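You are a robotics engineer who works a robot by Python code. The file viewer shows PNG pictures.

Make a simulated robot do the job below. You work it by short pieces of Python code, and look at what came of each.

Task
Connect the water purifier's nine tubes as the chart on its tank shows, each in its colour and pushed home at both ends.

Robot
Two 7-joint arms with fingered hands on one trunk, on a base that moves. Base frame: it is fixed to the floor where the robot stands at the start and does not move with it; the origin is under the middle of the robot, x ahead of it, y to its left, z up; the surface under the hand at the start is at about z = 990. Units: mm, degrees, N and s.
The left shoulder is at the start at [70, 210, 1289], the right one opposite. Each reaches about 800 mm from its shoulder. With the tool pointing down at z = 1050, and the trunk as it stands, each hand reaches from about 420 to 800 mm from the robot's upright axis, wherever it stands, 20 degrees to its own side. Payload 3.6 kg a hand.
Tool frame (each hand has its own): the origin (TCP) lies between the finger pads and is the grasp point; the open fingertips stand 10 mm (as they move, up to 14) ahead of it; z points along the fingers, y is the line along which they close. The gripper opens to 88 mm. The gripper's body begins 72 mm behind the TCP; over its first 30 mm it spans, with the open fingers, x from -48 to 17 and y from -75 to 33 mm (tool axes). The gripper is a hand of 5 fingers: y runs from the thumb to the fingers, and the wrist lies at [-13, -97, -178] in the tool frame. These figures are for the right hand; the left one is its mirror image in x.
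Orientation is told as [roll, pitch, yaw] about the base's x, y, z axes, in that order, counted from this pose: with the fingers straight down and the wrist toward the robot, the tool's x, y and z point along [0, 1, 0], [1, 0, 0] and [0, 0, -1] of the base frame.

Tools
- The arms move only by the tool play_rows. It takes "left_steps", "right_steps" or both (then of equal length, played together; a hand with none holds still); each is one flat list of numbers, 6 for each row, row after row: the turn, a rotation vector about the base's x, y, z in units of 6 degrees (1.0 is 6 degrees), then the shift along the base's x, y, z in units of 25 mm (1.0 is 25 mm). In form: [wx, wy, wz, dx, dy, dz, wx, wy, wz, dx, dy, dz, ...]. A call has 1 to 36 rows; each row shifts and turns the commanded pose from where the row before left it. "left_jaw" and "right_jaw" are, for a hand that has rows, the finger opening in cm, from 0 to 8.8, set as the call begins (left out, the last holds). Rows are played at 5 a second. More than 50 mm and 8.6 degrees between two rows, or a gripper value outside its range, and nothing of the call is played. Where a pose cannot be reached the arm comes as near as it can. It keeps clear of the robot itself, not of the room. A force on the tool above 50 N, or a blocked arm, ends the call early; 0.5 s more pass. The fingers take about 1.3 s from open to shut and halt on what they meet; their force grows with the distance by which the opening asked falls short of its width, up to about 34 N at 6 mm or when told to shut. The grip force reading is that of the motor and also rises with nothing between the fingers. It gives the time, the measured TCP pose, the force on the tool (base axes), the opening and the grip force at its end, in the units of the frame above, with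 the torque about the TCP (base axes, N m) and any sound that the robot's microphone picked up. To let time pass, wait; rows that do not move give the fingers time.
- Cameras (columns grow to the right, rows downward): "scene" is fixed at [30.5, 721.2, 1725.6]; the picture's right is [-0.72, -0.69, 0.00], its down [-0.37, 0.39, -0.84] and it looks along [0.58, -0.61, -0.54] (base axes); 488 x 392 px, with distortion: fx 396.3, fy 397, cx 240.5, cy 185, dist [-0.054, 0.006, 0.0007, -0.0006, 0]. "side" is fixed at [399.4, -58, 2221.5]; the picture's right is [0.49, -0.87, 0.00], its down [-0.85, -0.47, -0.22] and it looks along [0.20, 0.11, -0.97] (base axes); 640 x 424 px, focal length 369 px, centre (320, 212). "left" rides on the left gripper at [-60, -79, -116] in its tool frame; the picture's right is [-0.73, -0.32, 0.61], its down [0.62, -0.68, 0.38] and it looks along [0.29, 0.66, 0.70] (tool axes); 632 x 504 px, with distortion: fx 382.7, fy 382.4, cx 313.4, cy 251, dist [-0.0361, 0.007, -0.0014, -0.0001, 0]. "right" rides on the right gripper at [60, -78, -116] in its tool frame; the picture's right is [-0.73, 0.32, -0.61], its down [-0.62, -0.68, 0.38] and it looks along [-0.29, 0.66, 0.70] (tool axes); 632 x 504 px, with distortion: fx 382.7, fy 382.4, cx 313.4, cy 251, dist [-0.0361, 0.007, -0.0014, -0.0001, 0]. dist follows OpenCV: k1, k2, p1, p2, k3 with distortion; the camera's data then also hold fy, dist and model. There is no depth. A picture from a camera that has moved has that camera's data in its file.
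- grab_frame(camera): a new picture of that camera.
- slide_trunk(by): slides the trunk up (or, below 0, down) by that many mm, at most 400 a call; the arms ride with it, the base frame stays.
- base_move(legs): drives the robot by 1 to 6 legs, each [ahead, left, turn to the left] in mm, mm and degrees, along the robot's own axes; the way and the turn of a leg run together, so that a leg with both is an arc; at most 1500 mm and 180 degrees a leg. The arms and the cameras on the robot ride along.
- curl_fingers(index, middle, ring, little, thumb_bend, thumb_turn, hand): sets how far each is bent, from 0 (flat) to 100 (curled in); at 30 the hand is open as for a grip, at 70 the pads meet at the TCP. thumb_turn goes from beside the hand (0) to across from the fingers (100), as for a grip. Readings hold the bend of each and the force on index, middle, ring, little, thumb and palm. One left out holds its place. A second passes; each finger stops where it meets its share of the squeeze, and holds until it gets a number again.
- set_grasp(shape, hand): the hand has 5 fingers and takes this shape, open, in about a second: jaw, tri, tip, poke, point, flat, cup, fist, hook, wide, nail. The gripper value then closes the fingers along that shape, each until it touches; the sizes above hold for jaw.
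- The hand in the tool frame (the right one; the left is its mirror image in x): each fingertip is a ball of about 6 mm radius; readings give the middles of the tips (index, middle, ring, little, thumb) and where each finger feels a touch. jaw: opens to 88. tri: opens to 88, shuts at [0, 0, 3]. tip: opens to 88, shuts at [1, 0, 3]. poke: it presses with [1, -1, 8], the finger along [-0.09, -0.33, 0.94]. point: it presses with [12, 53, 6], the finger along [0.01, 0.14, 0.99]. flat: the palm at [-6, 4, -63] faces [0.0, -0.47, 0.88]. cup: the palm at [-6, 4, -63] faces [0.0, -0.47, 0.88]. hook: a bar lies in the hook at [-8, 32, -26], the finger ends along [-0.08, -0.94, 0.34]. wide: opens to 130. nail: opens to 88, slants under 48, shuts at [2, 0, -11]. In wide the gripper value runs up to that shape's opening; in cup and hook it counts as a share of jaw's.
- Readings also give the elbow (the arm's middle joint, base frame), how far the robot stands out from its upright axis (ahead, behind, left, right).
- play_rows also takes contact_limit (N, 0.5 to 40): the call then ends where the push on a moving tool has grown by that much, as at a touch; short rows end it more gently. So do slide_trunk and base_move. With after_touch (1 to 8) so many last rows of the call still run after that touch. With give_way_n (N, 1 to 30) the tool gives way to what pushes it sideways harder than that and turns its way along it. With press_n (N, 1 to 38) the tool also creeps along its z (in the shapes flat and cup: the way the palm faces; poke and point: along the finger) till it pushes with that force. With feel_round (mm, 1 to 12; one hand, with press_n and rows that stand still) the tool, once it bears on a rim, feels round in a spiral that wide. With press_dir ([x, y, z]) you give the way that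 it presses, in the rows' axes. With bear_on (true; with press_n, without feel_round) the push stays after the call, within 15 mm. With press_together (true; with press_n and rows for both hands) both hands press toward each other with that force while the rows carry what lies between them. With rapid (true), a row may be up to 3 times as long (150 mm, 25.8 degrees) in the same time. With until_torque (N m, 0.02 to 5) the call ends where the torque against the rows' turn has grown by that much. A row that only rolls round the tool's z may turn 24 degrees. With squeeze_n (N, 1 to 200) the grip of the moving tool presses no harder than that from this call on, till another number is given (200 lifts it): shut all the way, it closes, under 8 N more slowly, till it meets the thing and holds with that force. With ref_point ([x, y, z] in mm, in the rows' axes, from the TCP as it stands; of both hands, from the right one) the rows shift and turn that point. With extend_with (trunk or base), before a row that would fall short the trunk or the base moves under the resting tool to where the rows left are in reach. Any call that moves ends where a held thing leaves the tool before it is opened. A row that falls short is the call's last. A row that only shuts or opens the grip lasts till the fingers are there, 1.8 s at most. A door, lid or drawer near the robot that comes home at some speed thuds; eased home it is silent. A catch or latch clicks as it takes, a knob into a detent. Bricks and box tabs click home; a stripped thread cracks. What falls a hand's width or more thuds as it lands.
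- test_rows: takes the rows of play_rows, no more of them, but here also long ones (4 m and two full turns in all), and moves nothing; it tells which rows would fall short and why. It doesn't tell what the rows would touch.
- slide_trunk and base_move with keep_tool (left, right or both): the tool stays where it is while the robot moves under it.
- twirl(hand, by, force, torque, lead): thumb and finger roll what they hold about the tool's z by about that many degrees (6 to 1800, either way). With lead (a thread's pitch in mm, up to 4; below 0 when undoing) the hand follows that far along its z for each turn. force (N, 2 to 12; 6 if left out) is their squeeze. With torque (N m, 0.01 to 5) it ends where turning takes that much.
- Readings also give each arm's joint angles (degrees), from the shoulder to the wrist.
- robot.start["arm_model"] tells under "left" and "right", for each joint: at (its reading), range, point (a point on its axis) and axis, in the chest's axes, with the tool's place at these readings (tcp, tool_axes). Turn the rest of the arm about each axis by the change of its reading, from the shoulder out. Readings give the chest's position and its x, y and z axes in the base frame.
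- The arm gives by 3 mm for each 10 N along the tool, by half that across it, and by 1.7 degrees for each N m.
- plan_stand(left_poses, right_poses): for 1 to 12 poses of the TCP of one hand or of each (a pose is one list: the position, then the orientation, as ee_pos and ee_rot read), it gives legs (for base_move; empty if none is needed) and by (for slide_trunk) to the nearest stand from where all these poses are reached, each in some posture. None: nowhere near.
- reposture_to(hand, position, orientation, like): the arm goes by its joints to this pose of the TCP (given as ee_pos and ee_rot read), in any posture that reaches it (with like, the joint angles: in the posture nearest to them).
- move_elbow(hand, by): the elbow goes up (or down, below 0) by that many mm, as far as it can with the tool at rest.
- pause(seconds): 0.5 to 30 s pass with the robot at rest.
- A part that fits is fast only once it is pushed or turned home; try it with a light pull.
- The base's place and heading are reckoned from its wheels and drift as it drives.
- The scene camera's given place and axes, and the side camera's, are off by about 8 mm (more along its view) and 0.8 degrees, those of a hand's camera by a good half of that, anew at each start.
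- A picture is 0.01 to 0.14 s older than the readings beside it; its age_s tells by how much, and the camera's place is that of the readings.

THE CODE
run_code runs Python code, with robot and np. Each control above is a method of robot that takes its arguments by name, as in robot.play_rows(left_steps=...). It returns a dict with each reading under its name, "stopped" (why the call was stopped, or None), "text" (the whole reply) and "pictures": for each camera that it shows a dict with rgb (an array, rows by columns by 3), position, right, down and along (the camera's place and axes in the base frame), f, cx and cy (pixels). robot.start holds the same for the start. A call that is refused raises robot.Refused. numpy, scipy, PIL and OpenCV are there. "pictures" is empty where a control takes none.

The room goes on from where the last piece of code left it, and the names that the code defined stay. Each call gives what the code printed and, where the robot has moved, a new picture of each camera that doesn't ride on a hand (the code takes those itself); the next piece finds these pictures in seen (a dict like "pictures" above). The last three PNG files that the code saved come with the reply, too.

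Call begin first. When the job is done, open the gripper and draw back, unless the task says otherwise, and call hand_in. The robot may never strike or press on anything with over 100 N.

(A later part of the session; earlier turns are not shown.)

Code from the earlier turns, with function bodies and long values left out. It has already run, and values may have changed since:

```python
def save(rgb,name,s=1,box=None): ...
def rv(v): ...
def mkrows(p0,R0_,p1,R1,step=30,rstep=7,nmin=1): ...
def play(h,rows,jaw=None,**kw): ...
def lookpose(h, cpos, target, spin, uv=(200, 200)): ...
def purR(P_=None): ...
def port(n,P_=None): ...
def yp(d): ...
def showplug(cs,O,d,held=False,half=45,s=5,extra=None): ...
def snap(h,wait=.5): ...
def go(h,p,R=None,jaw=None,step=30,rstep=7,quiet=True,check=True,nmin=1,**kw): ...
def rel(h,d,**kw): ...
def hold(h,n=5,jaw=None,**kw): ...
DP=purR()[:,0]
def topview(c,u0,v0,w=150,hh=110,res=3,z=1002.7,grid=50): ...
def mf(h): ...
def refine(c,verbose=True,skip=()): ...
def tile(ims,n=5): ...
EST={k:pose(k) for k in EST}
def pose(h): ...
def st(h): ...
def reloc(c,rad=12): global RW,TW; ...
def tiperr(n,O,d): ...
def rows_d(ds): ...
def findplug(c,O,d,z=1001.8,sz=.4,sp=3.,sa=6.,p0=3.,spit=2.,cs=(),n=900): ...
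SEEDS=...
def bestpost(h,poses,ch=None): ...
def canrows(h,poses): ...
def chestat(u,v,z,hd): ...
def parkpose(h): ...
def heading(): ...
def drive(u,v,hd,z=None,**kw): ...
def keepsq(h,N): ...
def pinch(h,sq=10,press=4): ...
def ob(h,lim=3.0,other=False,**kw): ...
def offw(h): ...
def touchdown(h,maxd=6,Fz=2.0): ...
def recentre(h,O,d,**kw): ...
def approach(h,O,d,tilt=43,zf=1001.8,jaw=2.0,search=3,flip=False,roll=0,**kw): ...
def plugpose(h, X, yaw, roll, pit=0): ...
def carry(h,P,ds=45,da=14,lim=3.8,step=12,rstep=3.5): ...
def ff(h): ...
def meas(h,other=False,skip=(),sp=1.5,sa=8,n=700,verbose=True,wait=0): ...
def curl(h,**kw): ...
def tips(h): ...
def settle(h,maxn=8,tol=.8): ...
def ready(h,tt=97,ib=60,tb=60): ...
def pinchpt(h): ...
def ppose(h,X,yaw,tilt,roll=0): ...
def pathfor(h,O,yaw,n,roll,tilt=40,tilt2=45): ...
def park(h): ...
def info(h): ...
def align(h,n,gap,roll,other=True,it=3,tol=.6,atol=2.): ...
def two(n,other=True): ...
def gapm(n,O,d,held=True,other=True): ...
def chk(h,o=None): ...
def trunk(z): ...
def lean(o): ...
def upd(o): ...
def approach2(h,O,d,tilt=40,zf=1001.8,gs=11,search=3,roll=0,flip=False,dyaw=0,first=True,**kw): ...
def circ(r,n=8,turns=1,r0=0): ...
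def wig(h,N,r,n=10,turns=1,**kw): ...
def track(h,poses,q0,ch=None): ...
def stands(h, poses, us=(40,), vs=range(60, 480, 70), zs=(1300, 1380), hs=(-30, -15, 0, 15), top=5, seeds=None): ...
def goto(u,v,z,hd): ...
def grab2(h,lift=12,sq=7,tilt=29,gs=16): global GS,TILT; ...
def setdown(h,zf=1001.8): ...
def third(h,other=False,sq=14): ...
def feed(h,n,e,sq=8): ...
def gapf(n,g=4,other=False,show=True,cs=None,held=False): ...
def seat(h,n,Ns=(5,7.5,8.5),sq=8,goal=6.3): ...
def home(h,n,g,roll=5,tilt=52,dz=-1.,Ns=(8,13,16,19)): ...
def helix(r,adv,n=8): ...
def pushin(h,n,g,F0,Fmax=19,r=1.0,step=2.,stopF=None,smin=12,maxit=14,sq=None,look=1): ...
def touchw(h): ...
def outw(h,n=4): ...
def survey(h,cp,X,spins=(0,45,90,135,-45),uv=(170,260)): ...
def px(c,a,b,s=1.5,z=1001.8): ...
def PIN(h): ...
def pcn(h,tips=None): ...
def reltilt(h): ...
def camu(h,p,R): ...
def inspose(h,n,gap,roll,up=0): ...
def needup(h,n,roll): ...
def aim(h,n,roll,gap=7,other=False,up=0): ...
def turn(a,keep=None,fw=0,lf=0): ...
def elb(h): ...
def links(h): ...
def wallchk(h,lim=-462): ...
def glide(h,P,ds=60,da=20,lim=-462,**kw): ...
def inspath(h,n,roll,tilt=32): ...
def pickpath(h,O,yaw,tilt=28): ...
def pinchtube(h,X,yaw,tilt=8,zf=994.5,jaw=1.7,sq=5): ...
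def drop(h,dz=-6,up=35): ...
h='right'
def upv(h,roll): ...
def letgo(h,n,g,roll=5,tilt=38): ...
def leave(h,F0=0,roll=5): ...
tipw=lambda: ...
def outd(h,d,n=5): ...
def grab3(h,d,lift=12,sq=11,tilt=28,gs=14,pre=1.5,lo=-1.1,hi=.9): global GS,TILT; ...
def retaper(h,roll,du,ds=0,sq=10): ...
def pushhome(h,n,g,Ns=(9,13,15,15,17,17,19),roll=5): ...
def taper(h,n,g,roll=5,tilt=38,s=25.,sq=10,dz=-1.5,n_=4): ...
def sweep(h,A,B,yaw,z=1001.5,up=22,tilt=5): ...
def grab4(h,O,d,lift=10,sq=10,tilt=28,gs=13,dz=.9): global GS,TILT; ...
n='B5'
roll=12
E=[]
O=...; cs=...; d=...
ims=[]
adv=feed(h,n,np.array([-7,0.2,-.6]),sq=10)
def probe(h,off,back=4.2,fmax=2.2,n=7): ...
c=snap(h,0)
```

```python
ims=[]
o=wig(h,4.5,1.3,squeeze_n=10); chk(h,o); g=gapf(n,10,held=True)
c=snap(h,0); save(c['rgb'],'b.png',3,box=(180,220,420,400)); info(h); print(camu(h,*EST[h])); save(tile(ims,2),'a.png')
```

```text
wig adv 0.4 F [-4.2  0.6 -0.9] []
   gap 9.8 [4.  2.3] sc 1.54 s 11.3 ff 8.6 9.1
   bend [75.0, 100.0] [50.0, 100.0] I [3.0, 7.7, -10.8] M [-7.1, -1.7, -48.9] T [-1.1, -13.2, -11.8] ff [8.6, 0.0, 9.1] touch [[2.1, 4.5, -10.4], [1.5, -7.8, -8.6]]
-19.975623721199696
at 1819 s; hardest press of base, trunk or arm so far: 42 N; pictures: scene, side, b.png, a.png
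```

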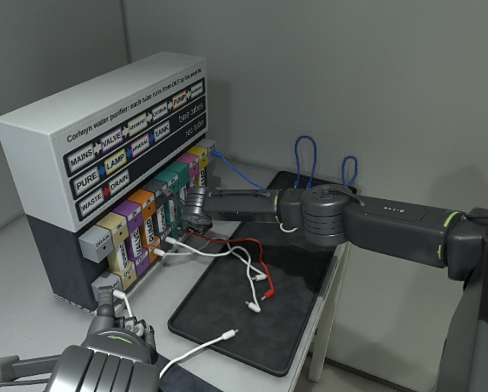

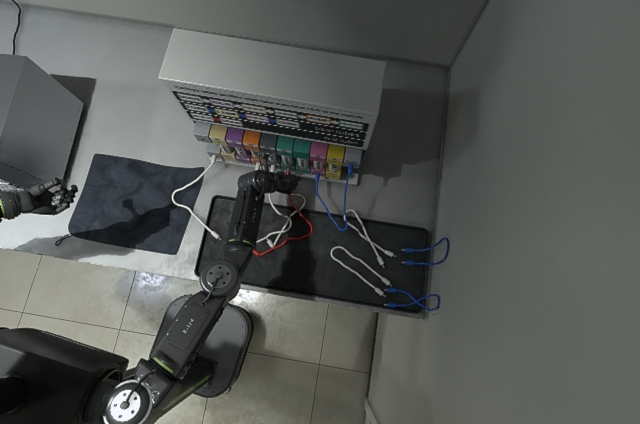

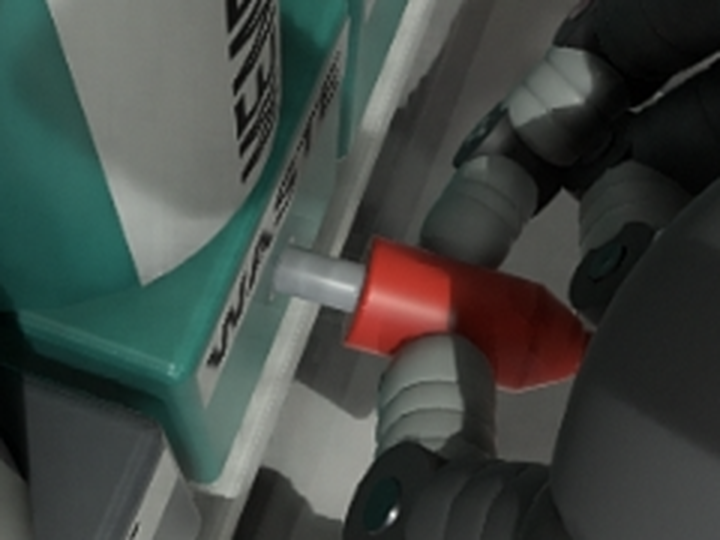

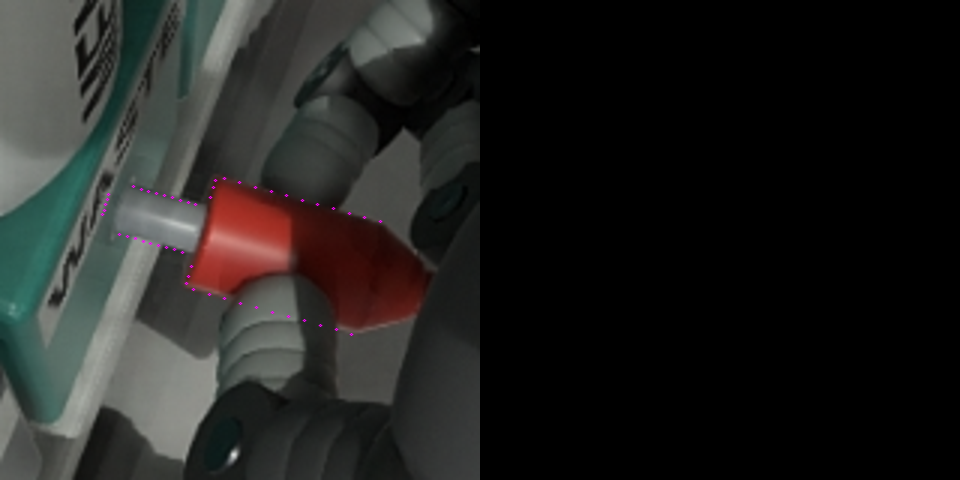

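```python
ims=[]
play(h,rows_d([[0,.7,.4]]*2)+[[0]*6])
def leanback(h,a):
    EST[h]=pose(h); X=pinchpt(h); ax=purR()[:,1]; Rr=rv(-ax*a); p,R=EST[h]
    play(h,mkrows(p,R,X+Rr@(p-X),Rr@R,3,1.5)+[[0]*6]*2); EST[h]=pose(h)
print(camu(h,*pose(h))); leanback(h,4); print(camu(h,*pose(h)),mf(h))
o=wig(h,6,1.5,squeeze_n=10); chk(h,o); g=gapf(n,9,held=True)
print(camu(h,*EST[h])); save(tile(ims,2),'a.png')
```

```text
-21.079894430459376
-29.926088056592718 [-2.62  0.05 -0.37]
   wig adv 1.2 F [-5.8 -1.5 -1. ] []
   gap 8.7 [1.9 2.3] sc 1.70 s 10.6 ff 10.6 9.4
-29.396840435075994
at 1824 s; hardest press of base, trunk or arm so far: 42 N; pictures: scene, side, a.png
```

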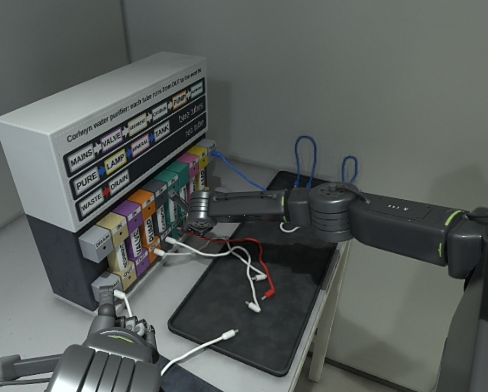

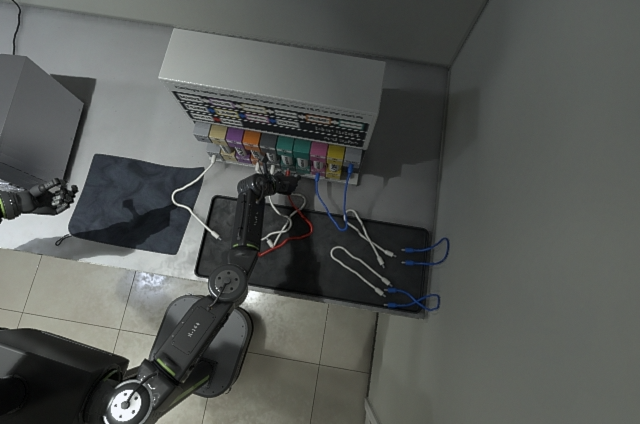

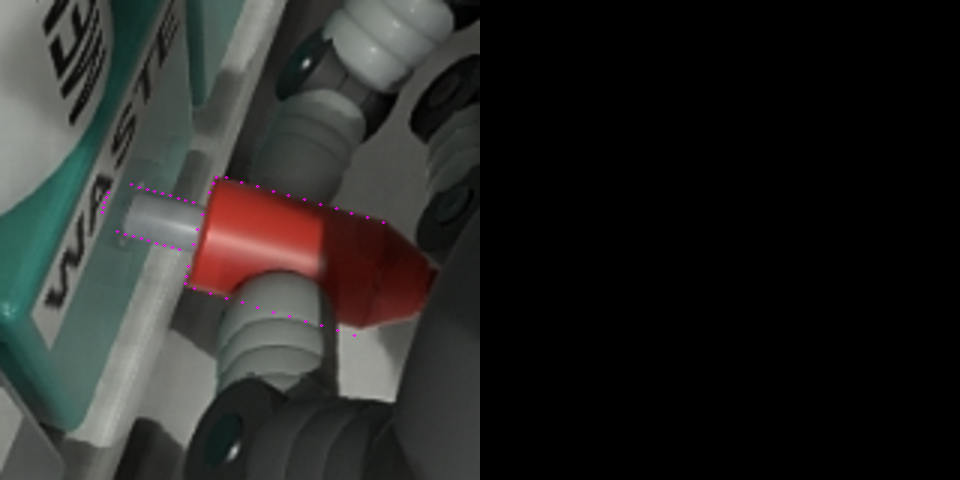

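```python
play(h,rows_d([[0,-.4,0]])+[[0]*6])
g=seat(h,n,Ns=(7.5,8.5,9.5),sq=11,goal=6.8); info(h)
print(camu(h,*EST[h])); save(tile(ims,4),'a.png',.7)
```

```text
wig adv -0.5 F [-7.4 -1.  -1. ] []
   gap 8.0 [5.6 6.3] sc 1.59 s 10.1 ff 11.8 11.6
   wig adv 3.9 F [-7.6  0.  -0.6] []
   gap 7.0 [5.7 1.9] sc 1.63 s 10.6 ff 11.4 12.4
   wig adv -0.5 F [-9.9  0.  -0.1] []
   gap 6.9 [ 4.2 -0.6] sc 1.64 s 9.8 ff 11.9 12.8
   bend [75.0, 100.0] [50.0, 100.0] I [4.3, 6.2, -10.9] M [-7.1, -1.7, -48.9] T [-1.4, -13.2, -12.5] ff [11.9, 0.1, 12.8] touch [[3.7, 5.0, -9.6], [1.3, -9.0, -9.2]]
-25.387999982130985
at 1834 s; hardest press of base, trunk or arm so far: 42 N; pictures: scene, side, a.png
```

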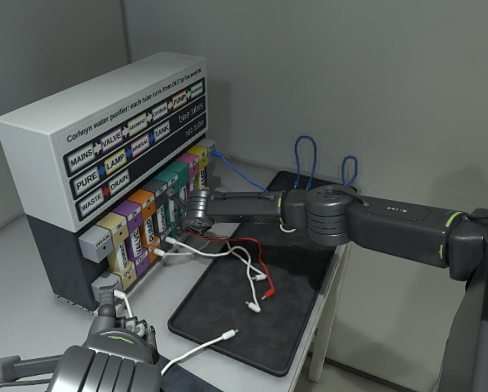

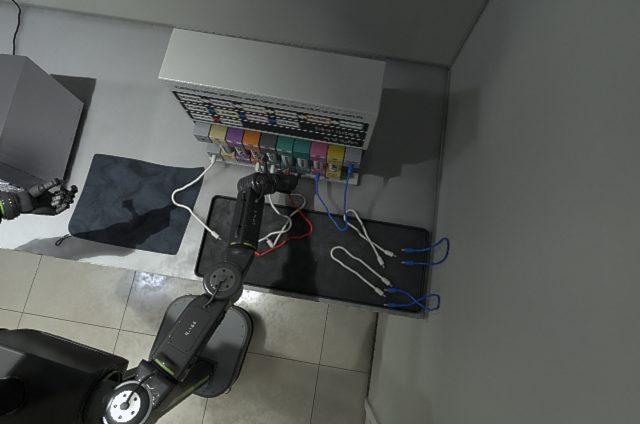

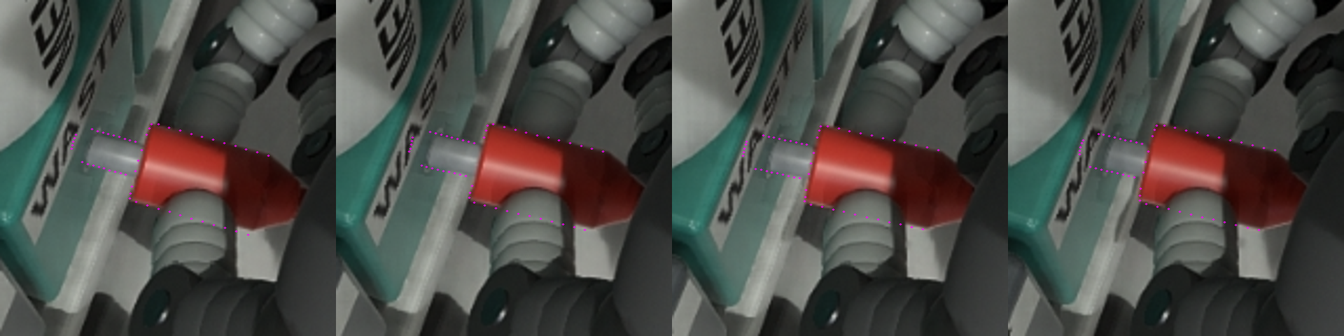

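```python
ims=[]
play(h,rows_d([[0,.6,0]]*2)+[[0]*6])
g=seat(h,n,Ns=(9,9.5),sq=11,goal=6.3); info(h)
assert g<7.1
g=letgo(h,n,g,roll); print(g)
assert g<8.5
F0=taper(h,n,g,roll); g=gapf(n,g,held=True)
save(tile(ims,4),'a.png',.7)
```

```text
wig adv 0.2 F [-8.9 -1.7 -0.2] []
   gap 6.6 [2.3 1.8] sc 1.57 s 8.6 ff 12.8 11.7
   bend [75.0, 100.0] [50.0, 100.0] I [4.9, 7.9, -10.8] M [-7.1, -1.7, -48.9] T [1.2, -12.8, -12.1] ff [12.8, 0.1, 11.7] touch [[4.6, 4.3, -7.8], [1.1, -9.1, -9.9]]
   gap 5.7 [2.3 3.8] sc 1.77 s 32.0 ff 0.0 0.1
5.717251146479929
   bend [74.0, 100.0] [50.0, 100.0] I [2.7, 7.5, -10.0] M [-6.8, -1.8, -49.0] T [1.8, -12.0, -11.5] ff [9.7, 0.0, 8.5] touch [[5.8, 3.9, -7.1], [4.8, -9.3, -7.1]]
   out 2.310193985733344 F [-0.9 -0.4 -0.1]
   gap 6.4 [-1.3  3.4] sc 1.81 s 25.4 ff 9.7 8.5
at 1852 s; hardest press of base, trunk or arm so far: 42 N; pictures: scene, side, a.png
```

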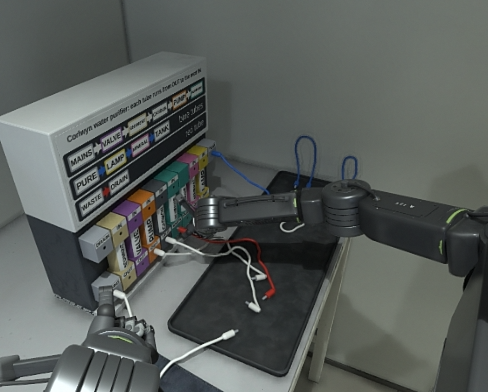

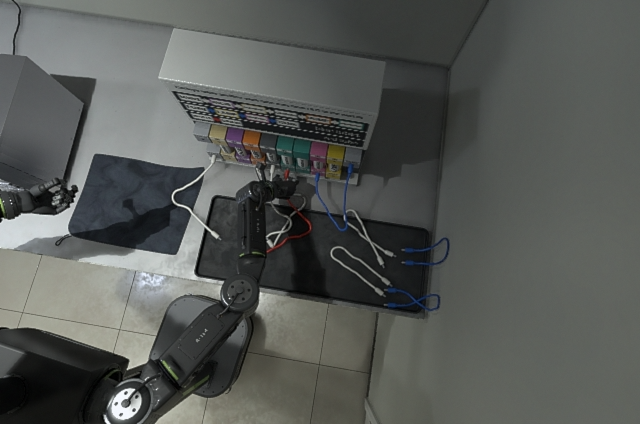

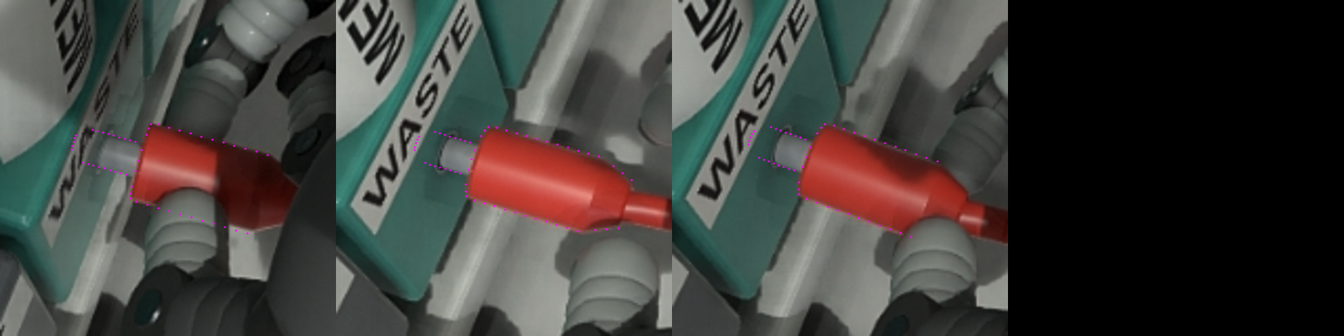

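```python
ims=[]
g,ok=pushhome(h,n,g)
save(tile(ims,4),'a.png',.6); info(h)
```

```text
wig adv 0.9 F [-8.3 -1.5 -0.1] []
   gap 5.7 [1.1 1.6] sc 1.80 s 24.2 ff 14.4 11.6
     out 1.1045659963029735 None
   wig adv 4.9 F [-12.1  -1.7  -0.1] []
   gap 4.2 [1.1 1.6] sc 1.72 s 23.2 ff 14.3 12.6
     out 3.9058043763976324 None
HEARD snap
   wig adv 4.3 F [-12.6  -1.9  -0.4] []
   gap -0.2 [-0.4 -0.7] sc 1.66 s 22.6 ff 14.8 13.3
     out 3.6785417752304044 snap
HOME B5 gap -0.2
   bend [75.0, 100.0] [50.0, 100.0] I [5.4, 7.0, -10.3] M [-6.8, -1.8, -49.0] T [-0.8, -11.7, -12.9] ff [14.8, 0.0, 13.3] touch [[6.1, 4.2, -7.4], [2.3, -9.8, -9.5]]
at 1863 s; hardest press of base, trunk or arm so far: 42 N; pictures: scene, side, a.png
```

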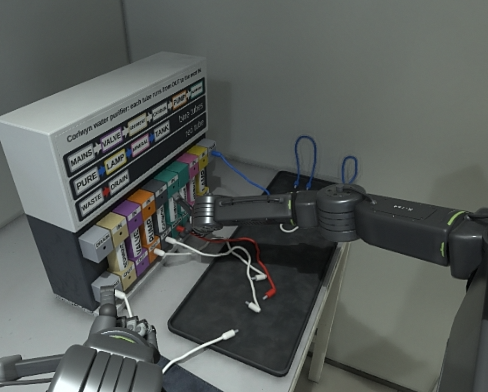

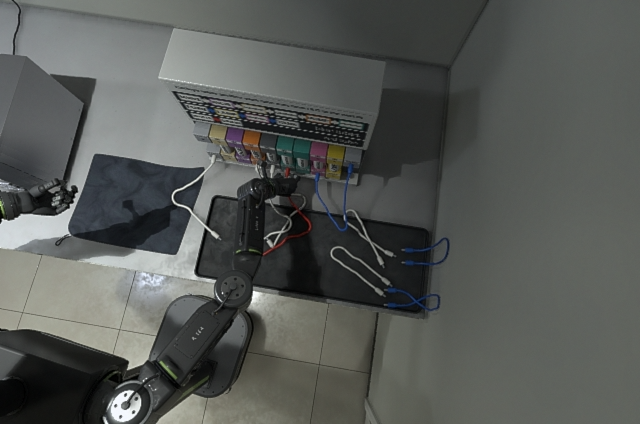

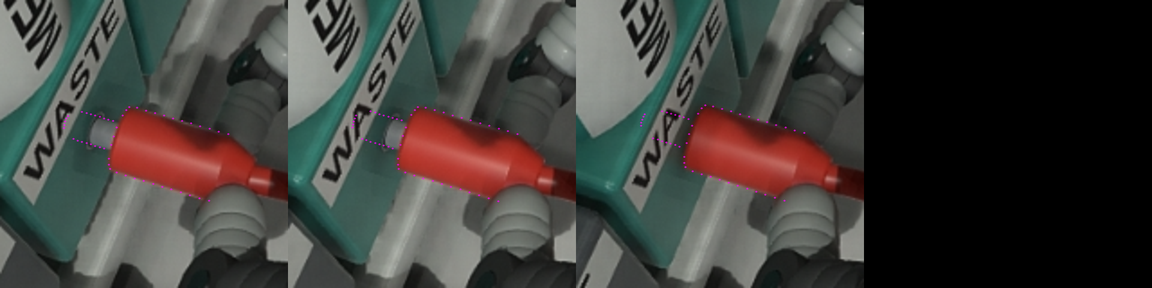

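```python
leave(h,F0,roll)
p,R=ppose(h,[640,-20,1140],20,30,10); go(h,p,R,step=15)
c=survey(h,np.array([400,-20,1330.]),np.array([560,20,1000.]),uv=(210,200))
save(c['rgb'],'a.png',1.5); save(topview(c,560,20,w=240,hh=200,res=2.),'b.png')
```

```text
at 1875 s; hardest press of base, trunk or arm so far: 42 N; pictures: scene, side, a.png, b.png
```

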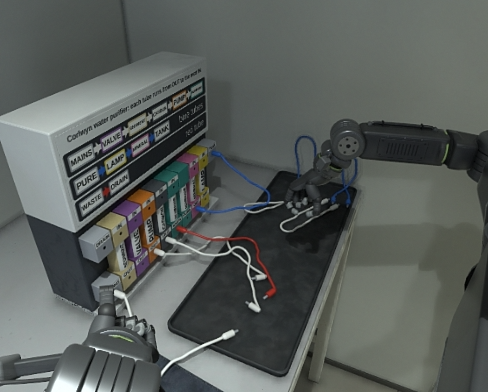

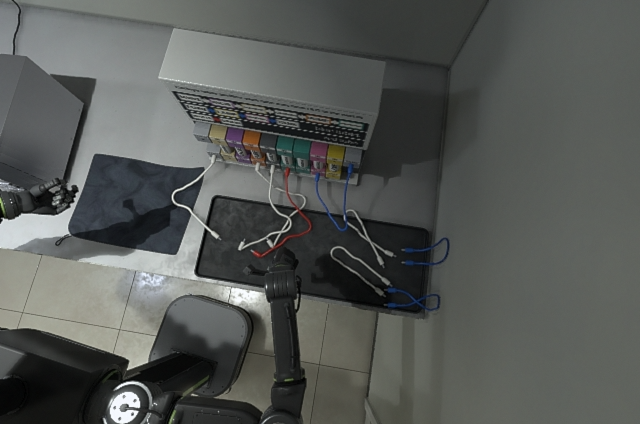

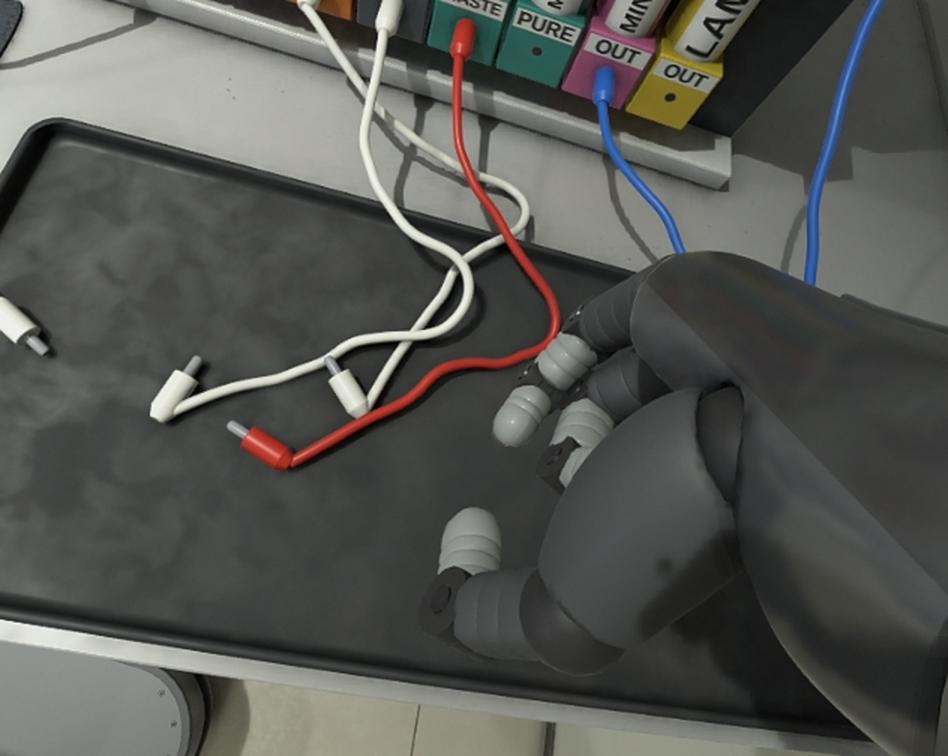

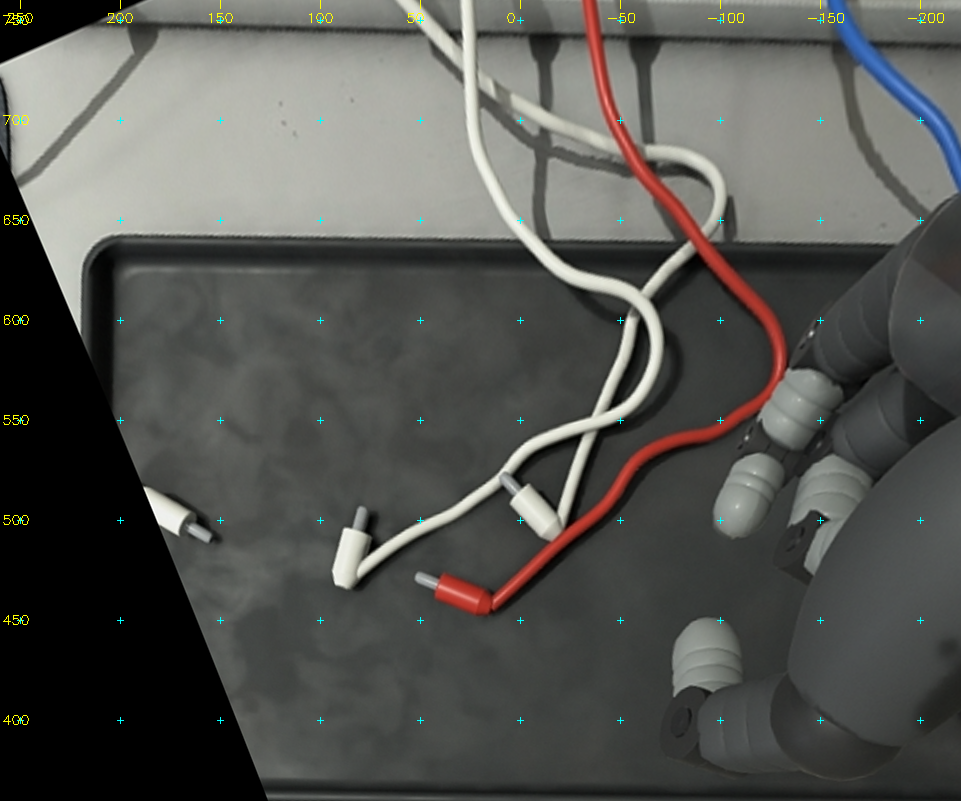

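```python
for nm,O_,y_ in (('G',[434,-413,1002],-120),('H',[394,-393,1002],-118),('E',[527.5,-414,1002],-108),('F',[492,-383,1002],-149)):
    print(nm,stands('left',pickpath('left',O_,y_),vs=(-10,60,130,200),hs=(-60,-45,-30,-15),top=6))
for n_ in ('B1','B2'):
    for roll_ in (45,55):
        print(n_,roll_,stands('left',inspath('left',n_,roll_),vs=(60,130),hs=(-60,-45,-30,-15),top=12))
```

```text
G [(32, 40, 200, 1300, -60), (27, 40, -10, 1380, -30), (26, 40, 200, 1380, -60), (26, 40, -10, 1300, -30), (25, 40, 130, 1380, -60), (25, 40, 60, 1380, -45)]
H [(27, 40, 200, 1300, -60), (24, 40, 200, 1380, -60), (24, 40, 130, 1300, -45), (23, 40, 130, 1380, -45), (21, 40, 130, 1300, -60), (21, 40, -10, 1300, -30)]
E [(29, 40, 60, 1300, -45), (28, 40, 200, 1300, -60), (28, 40, 130, 1300, -60), (28, 40, -10, 1300, -30), (26, 40, 130, 1380, -60), (26, 40, 60, 1380, -45)]
F [(46, 40, 130, 1380, -60), (46, 40, 60, 1380, -60), (45, 40, -10, 1380, -45), (44, 40, 130, 1300, -60), (44, 40, -10, 1300, -45), (43, 40, 60, 1300, -45)]
B1 45 [(31, 40, 60, 1380, -15), (30, 40, 60, 1380, -30), (29, 40, 130, 1380, -15), (28, 40, 130, 1380, -45), (26, 40, 130, 1380, -30), (25, 40, 60, 1300, -15), (24, 40, 130, 1300, -15), (20, 40, 60, 1300, -30), (18, 40, 130, 1300, -30), (8, 40, 60, 1380, -45), (7, 40, 60, 1380, -60), (3, 40, 130, 1380, -60)]
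B1 55 [(41, 40, 60, 1380, -30), (39, 40, 60, 1380, -15), (37, 40, 130, 1380, -15), (37, 40, 130, 1380, -30), (33, 40, 130, 1380, -45), (33, 40, 60, 1300, -15), (32, 40, 130, 1300, -15), (30, 40, 60, 1300, -30), (28, 40, 130, 1300, -30), (15, 40, 60, 1380, -45), (13, 40, 60, 1380, -60), (10, 40, 130, 1380, -60)]
B2 45 [(31, 40, 60, 1380, -45), (29, 40, 60, 1380, -15), (28, 40, 130, 1380, -15), (27, 40, 60, 1380, -30), (25, 40, 130, 1380, -30), (24, 40, 130, 1380, -45), (24, 40, 130, 1300, -15), (24, 40, 60, 1300, -15), (18, 40, 130, 1300, -30), (18, 40, 60, 1300, -30), (13, 40, 130, 1300, -45), (5, 40, 60, 1380, -60)]
B2 55 [(38, 40, 60, 1380, -15), (38, 40, 60, 1380, -30), (36, 40, 130, 1380, -15), (34, 40, 130, 1380, -30), (32, 40, 130, 1380, -45), (32, 40, 60, 1300, -15), (31, 40, 130, 1300, -15), (28, 40, 60, 1300, -30), (27, 40, 130, 1300, -30), (25, 40, 130, 1300, -45), (11, 40, 60, 1380, -45), (11, 40, 60, 1380, -60)]
at 1875 s; hardest press of base, trunk or arm so far: 42 N; pictures: none, as the robot has not moved
```

```python
park('right'); park('left')
drive(40,130,-43,1380,contact_limit=15)
h='left'
c=survey(h,np.array([480,20,1290.]),np.array([750,30,1130.]),uv=(200,200)); reloc(c)
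save(c['rgb'],'a.png',1.5); st(h); st('right')
```

```text
repost right hand would fall short: row 14, 15 (row 14: joint 7 at its end (1 is at the shoulder); short by
right p [ 495.54  177.66 1340.3 ] q [ 90.  71. -76. 134. -99.  51.  25.] elb [ 157. -140. 1380.] F [ 0.5  -0.08 -0.8 ] open 22.4 grip 0.0
chest [  41.    135.89 1377.4 ] heading -43.8
Traceback (most recent call last):
  File "code252", line 4, in <module>
    c=survey(h,np.array([480,20,1290.]),np.array([750,30,1130.]),uv=(200,200)); reloc(c)
  File "code162", line 11, in survey
    else: raise RuntimeError('no view')
          ^^^^^^^^^^^^^^^^^^^^^^^^^^^^^
RuntimeError: no view
at 1891 s; hardest press of base, trunk or arm so far: 42 N; pictures: scene, side
```

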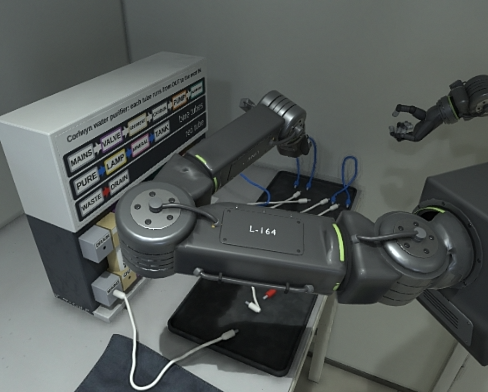

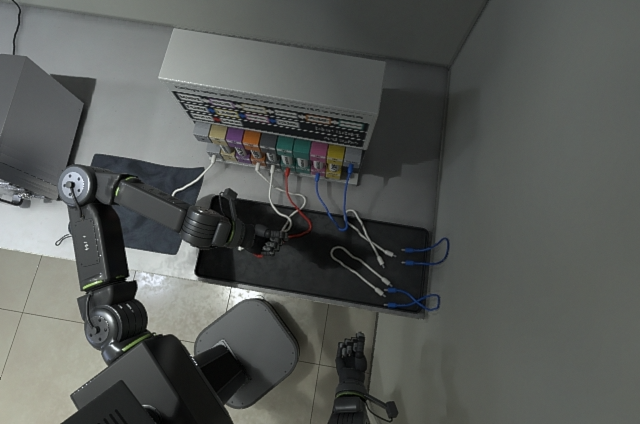

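```python
def findview(h,cps,X,spins=(0,30,60,90,120,-30,-60),uvs=((200,200),(170,300),(300,150))):
    for cp in cps:
        for uv in uvs:
            for spin in spins:
                p,R=lookpose(h,np.array(cp,float),np.array(X,float),spin,uv=uv)
                if p[0]>640 or p[2]<1100: continue
                if canrows(h,[(p,R)])[0]: print('view',cp,uv,spin,np.round(p)); return p,R
    raise RuntimeError('no view')
p,R=findview(h,[(500,130,1340),(520,60,1340),(500,0,1360)],[750,20,1150])
glide(h,[(p,R)]); c=snap(h); reloc(c); save(c['rgb'],'a.png',1.5); st(h); st('right')
```

```text
view (500, 130, 1340) (200, 200) -30 [ 617.  142. 1243.]
reloc 8 [-0.52 -6.17  0.26 -0.03  0.    0.41] res 0.03 chest [  39.5   127.33 1374.9 ]
left p [ 615.85  138.19 1243.6 ] q [  98.  106.  -94.  141. -136.   65. -106.] elb [ 401.  491. 1367.] F [0.93 0.52 0.3 ] open 24.3 grip 0.1
right p [ 298.77 -297.58 1348.7 ] q [ 91.  71. -75. 134. -98.  51.  25.] elb [-157. -364. 1382.] F [-0.26 -0.12 -0.7 ] open 22.4 grip 0.2
at 1900 s; hardest press of base, trunk or arm so far: 42 N; pictures: scene, side, a.png
```

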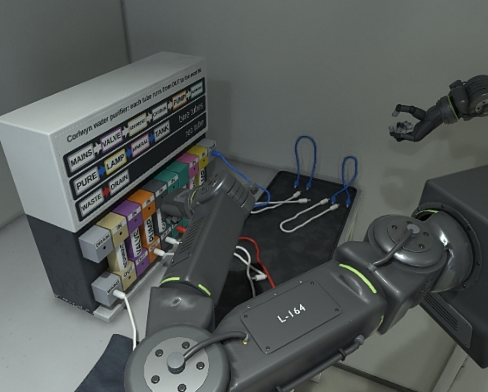

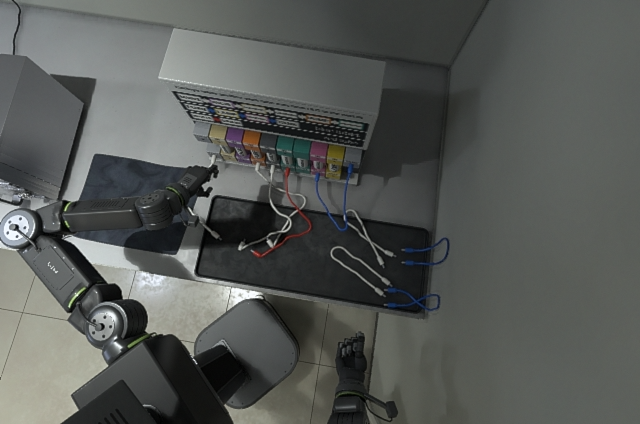

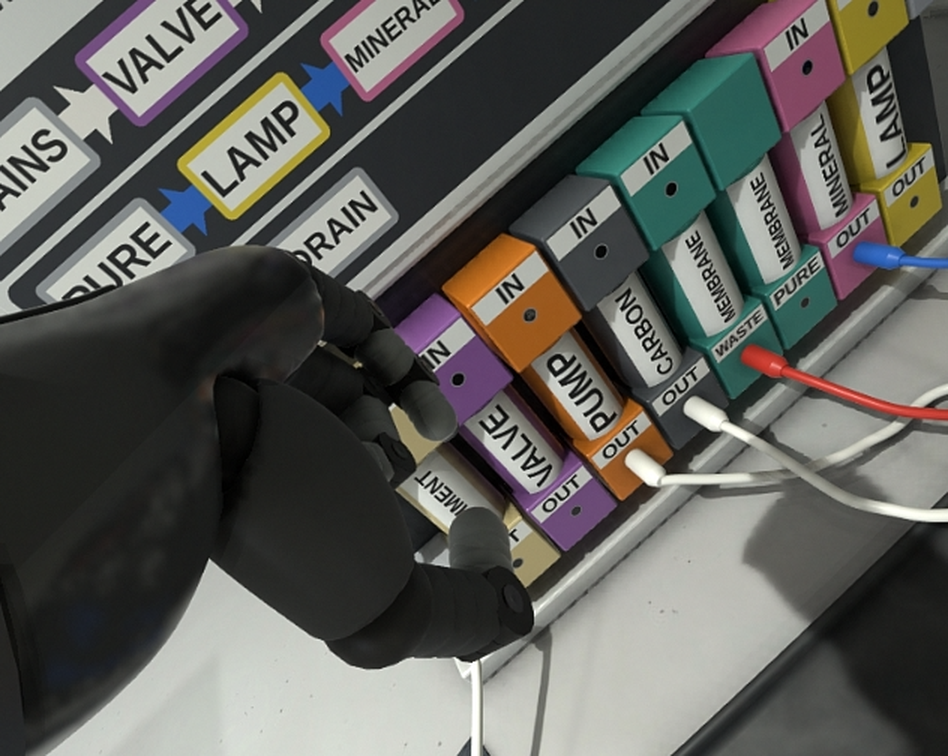

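```python
P0=ppose(h,[450,-300,1130],-115,28)
full=[P0,ppose(h,[440,-330,1002],-115,28),ppose(h,[430,-200,1100],-100,28),ppose(h,[480,100,1120],-50,28,30),ppose(h,[640,120,1080],-10,30,55)]+inspath(h,'B2',55)
w,Qs,Es=bestpost(h,full); print(round(w),np.round(Qs[0]),np.round(Qs[-1]))
print(canrows(h,[(np.array([540,50,1250.]),EST[h][1]),P0]))
print(SEEDS)
```

```text
-43 [  96.   17. -116.   93. -137.   52.  -50.] [  73.   80. -101.  101. -131.   45.   23.]
(False, 'left hand would fall short: row 1, 2, 3 (row 1: joint 4 at its end (1 is at the shoulder); short by 9.0 mm and 0.0 degrees; another posture of the arm reaches the last pose; with extend_with the robot looks for a place from which the rows are in reach)')
[[90, 40, -100, 80, -100, 40, -20], [90, 40, -100, 80, -60, 40, -100], [60, 40, -70, 90, -30, 40, -60], [90, 40, -110, 80, -130, 50, 30], [40, 50, -50, 100, 60, -40, 50], [80, 45, -100, 80, 100, -40, -30], [90, 40, -110, 80, -30, 45, 120], [60, 30, -60, 80, 130, -50, 30], [30, 20, -20, 100, -30, -60, 90], [80, 40, -100, 80, 30, -50, -120]]
at 1900 s; hardest press of base, trunk or arm so far: 42 N; pictures: scene, side
```

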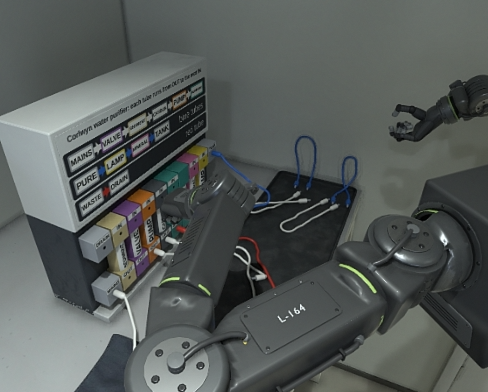

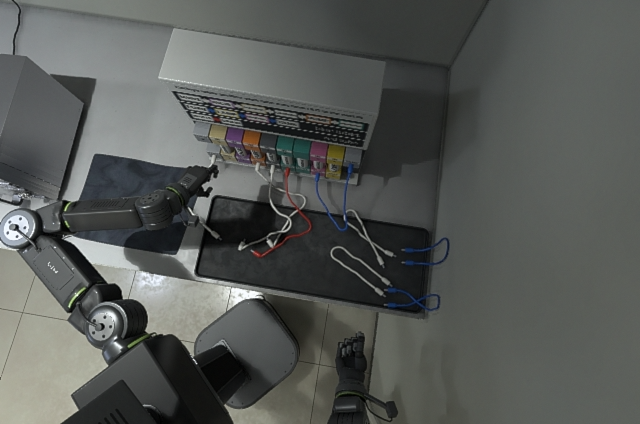

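```python
P0=ppose(h,[450,-300,1130],-115,28)
mid=ppose(h,[590,-60,1260],-60,35,40)
print(canrows(h,[mid,P0]))
for full in ([P0,ppose(h,[440,-330,1002],-115,28),ppose(h,[440,-280,1200],-100,28,30),ppose(h,[470,-200,1350],-70,35,75),ppose(h,[470,-60,1350],-50,35,80),ppose(h,[600,60,1200],-25,30,65),ppose(h,[660,120,1080],-10,30,55)]+inspath(h,'B2',55),):
    w,Qs,Es=bestpost(h,full); print(round(w),np.round(Qs[0]),np.round(Qs[-1]))
glide(h,[mid,P0]); st(h)
c=snap(h); save(c['rgb'],'a.png',1.5); save(topview(c,490,-360,w=170,hh=150,res=2.8),'b.png')
```

```text
(True, 'every row is in reach')
12 [  96.   17. -116.   93. -137.   52.  -50.] [  71.   80.  -99.  101. -131.   46.   23.]
left p [ 450.28 -304.63 1116.7 ] q [  85.   20. -103.   93. -142.   59.  -59.] elb [ 504.   91. 1348.] F [ 0.13  0.06 -0.3 ] open 24.3 grip 0.1
at 1912 s; hardest press of base, trunk or arm so far: 42 N; pictures: scene, side, a.png, b.png
```

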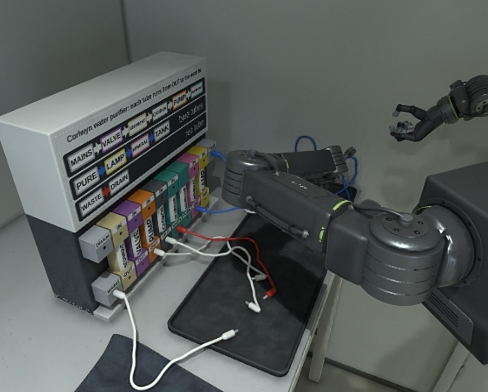

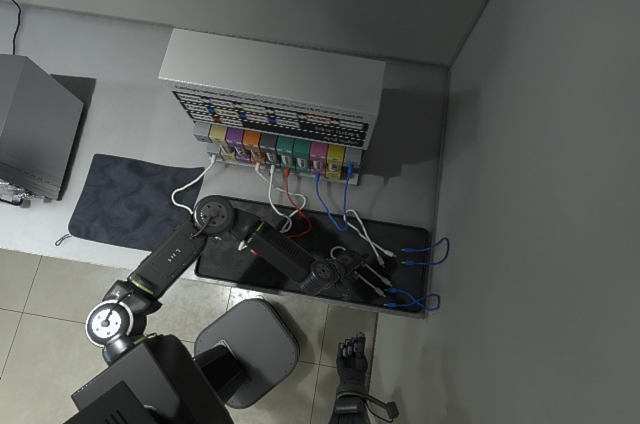

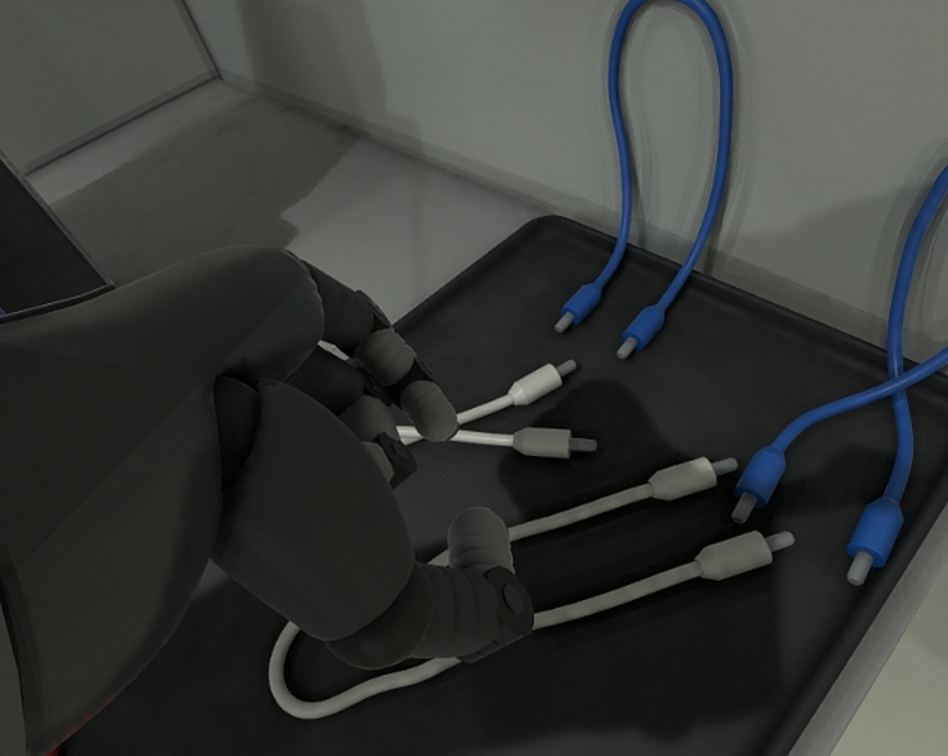

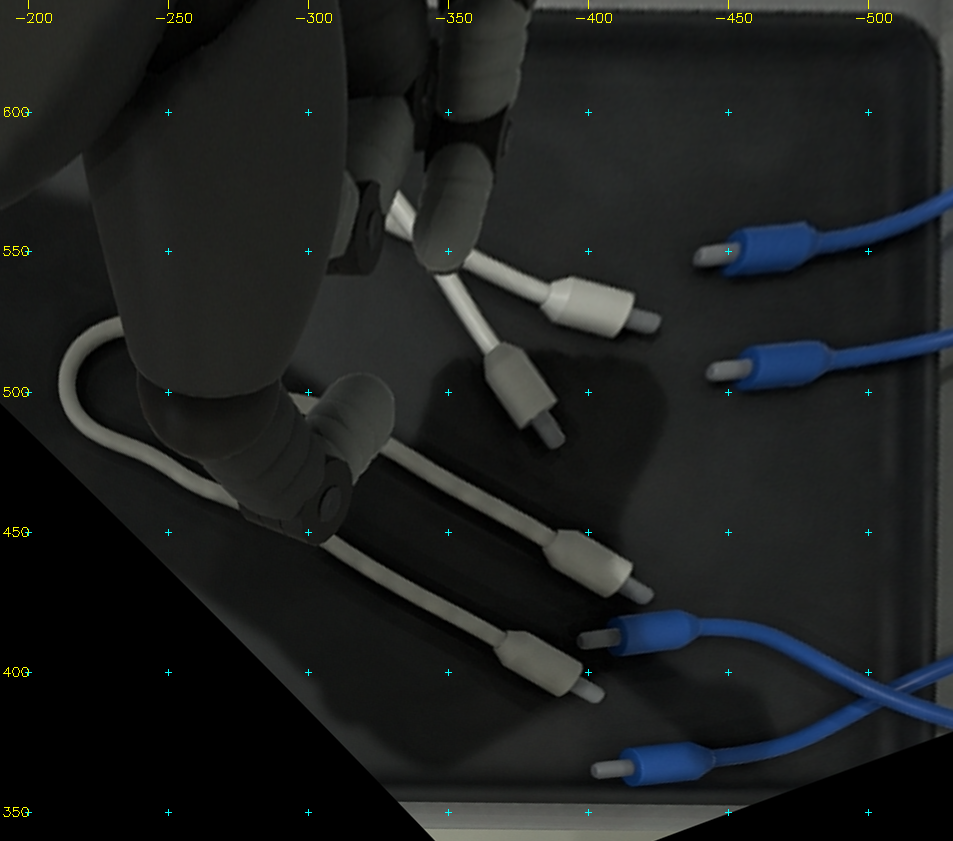

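```python
O,d=px(c,(709,472),(650,490))
O,d,sb=findplug(c,O,d); hold(h,4,jaw=2.0,squeeze_n=20)
P=pickpath(h,O,yp(d)[0],28); print(canrows(h,P[:2]))
O,d,im=approach2(h,O,d,tilt=28,gs=13,search=2,roll=5); wallchk(h)
ims=[im[:,-480:]]
O,d,cs=grab4(h,O,d); info(h)
save(tile(ims,2),'a.png'); st(h)
```

```text
px [ 432.5 -410.5 1001.8] -121
  plug [ 432.84 -411.03 1002.05] [-122.4    3.1] score 2.79
(True, 'every row is in reach')
go left err [0.27 2.51 3.83] rot [ 0.11 -0.19  0.07] q [  74.    2. -105.   53. -128.   36.  -83.]
  plug [ 433.12 -411.17 1002.35] [-122.9    4.4] score 2.82
  plug [ 432.53 -411.63 1002.42] [-122.9    4.2] score 2.53
STOPPED: stopped in row 3 (left hand): the force on the tool changed by as much as was asked; the c
  touch 2.6 [0.0, 0.0, 0.1, 0.1, 2.6, 0.1] [None, None, None, None, [3.9, -37.8, -10.2]] z 1005.8
  plug [ 431.39 -410.76 1002.25] [-122.6    4. ] score 2.59
   z 1008.1 axis 1001.3 [0.0, 0.0, 0.0, 0.0, 2.2]
   ff [8.0, 0.0, 0.0, 0.0, 8.1] op 7.3
  t1927 tip [ 419.3 -418.2 1015.7] yp [-125.5    4. ] tilt 24.2 side -3.0 s 12.7 out 4.1 sc 2.51 ff 8.4 0.0 8.4 op 6.7
   bend [74.0, 100.0] [50.0, 100.0] I [-4.3, 8.1, -10.4] M [7.2, -2.0, -48.8] T [-2.5, -12.8, -10.8] ff [8.4, 0.0, 8.4] touch [[-0.3, 4.1, -5.3], [0.2, -9.0, -5.1]]
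left p [ 435.03 -401.42 1007.9 ] q [  69.   -4.  -98.   42. -129.   36.  -91.] elb [ 402.    2. 1269.] F [-0.11  0.57  0.  ] open 6.7 grip 9.5
at 1927 s; hardest press of base, trunk or arm so far: 42 N; pictures: scene, side, a.png
```

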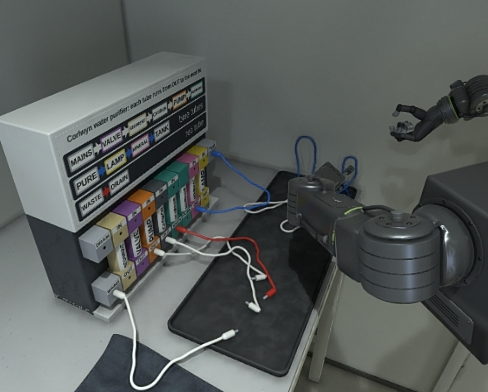

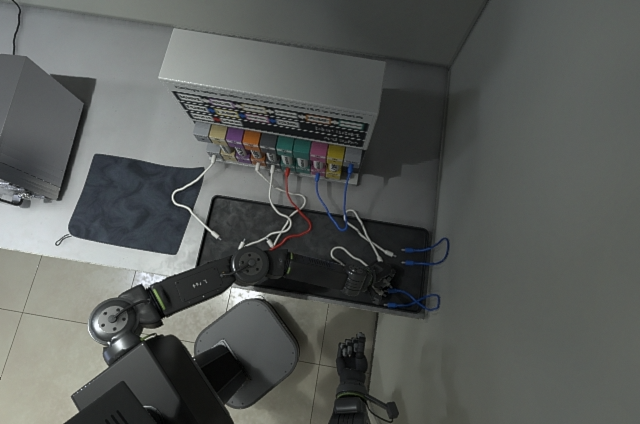

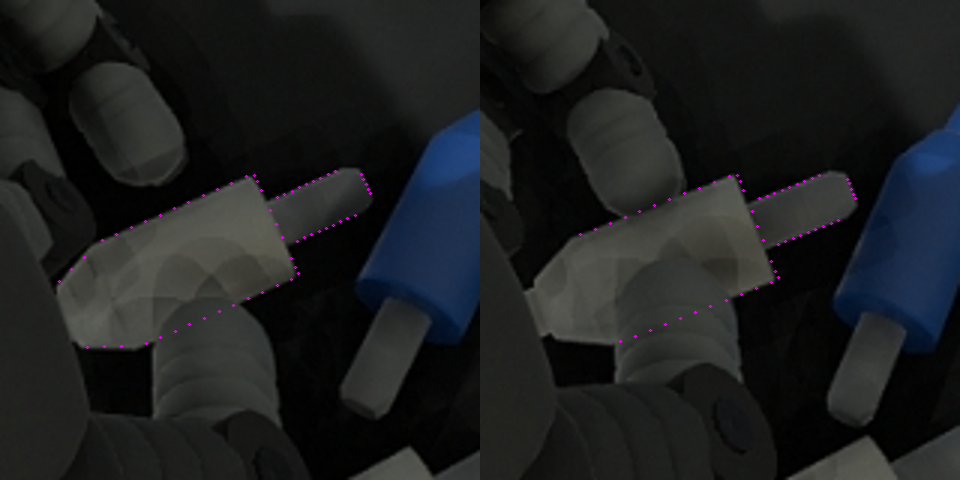

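```python
ims=[]
p,R=ppose(h,[462,-404,1015],-116,28,2); go(h,p,R,step=6,rstep=3); O,d,cs=ob(h,7)
setdown(h); c=snap(h); O=O.copy(); O[2]=1002; O,d,sb=findplug(c,O,d,sp=4,sa=8)
O,d,im=approach2(h,O,d,tilt=28,gs=13,search=2,roll=2,first=False); wallchk(h)
ims=[im[:,-480:]]; info(h); c=snap(h,0); save(c['rgb'],'b.png',1.5)
```

```text
t1928 tip [ 447.5 -427.4 1014.1] yp [-118.5    4.4] tilt 24.0 side -2.5 s 12.6 out 4.6 sc 2.42 ff 8.3 0.0 8.2 op 6.6
STOPPED: stopped in row 3 (left hand): the force on the tool changed by as much as was asked; the c
go left err [0.19 0.17 4.61] rot [ 0.13 -0.12  0.2 ] q [  68.   -8.  -99.   34. -134.   35.  -83.]
  plug [ 454.14 -416.7  1002.33] [-118.3    4.2] score 2.39
STOPPED: stopped in row 3 (left hand): the force on the tool changed by as much as was asked; the c
  plug [ 452.83 -417.15 1002.27] [-117.9    3.8] score 2.65
STOPPED: stopped in row 4 (left hand): the force on the tool changed by as much as was asked; the c
go left err [ 0.58 -0.89  7.17] rot [ 0.04 -0.14 -0.06] q [  68.   -8.  -99.   33. -132.   34.  -87.]
  touch 1.6 [0.1, 0.0, 1.9, 0.0, 0.1, 0.0] [None, None, [30.2, 19.2, -25.9], None, None] z 1010.1
  plug [ 452.92 -417.17 1002.2 ] [-117.6    3.7] score 2.64
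   bend [70.0, 93.0] [50.0, 100.0] I [-1.8, 17.7, -10.4] M [7.0, -3.2, -38.7] T [-1.8, -17.8, -11.0] ff [0.1, 0.0, 0.1] touch []
at 1939 s; hardest press of base, trunk or arm so far: 42 N; pictures: scene, side, b.png
```

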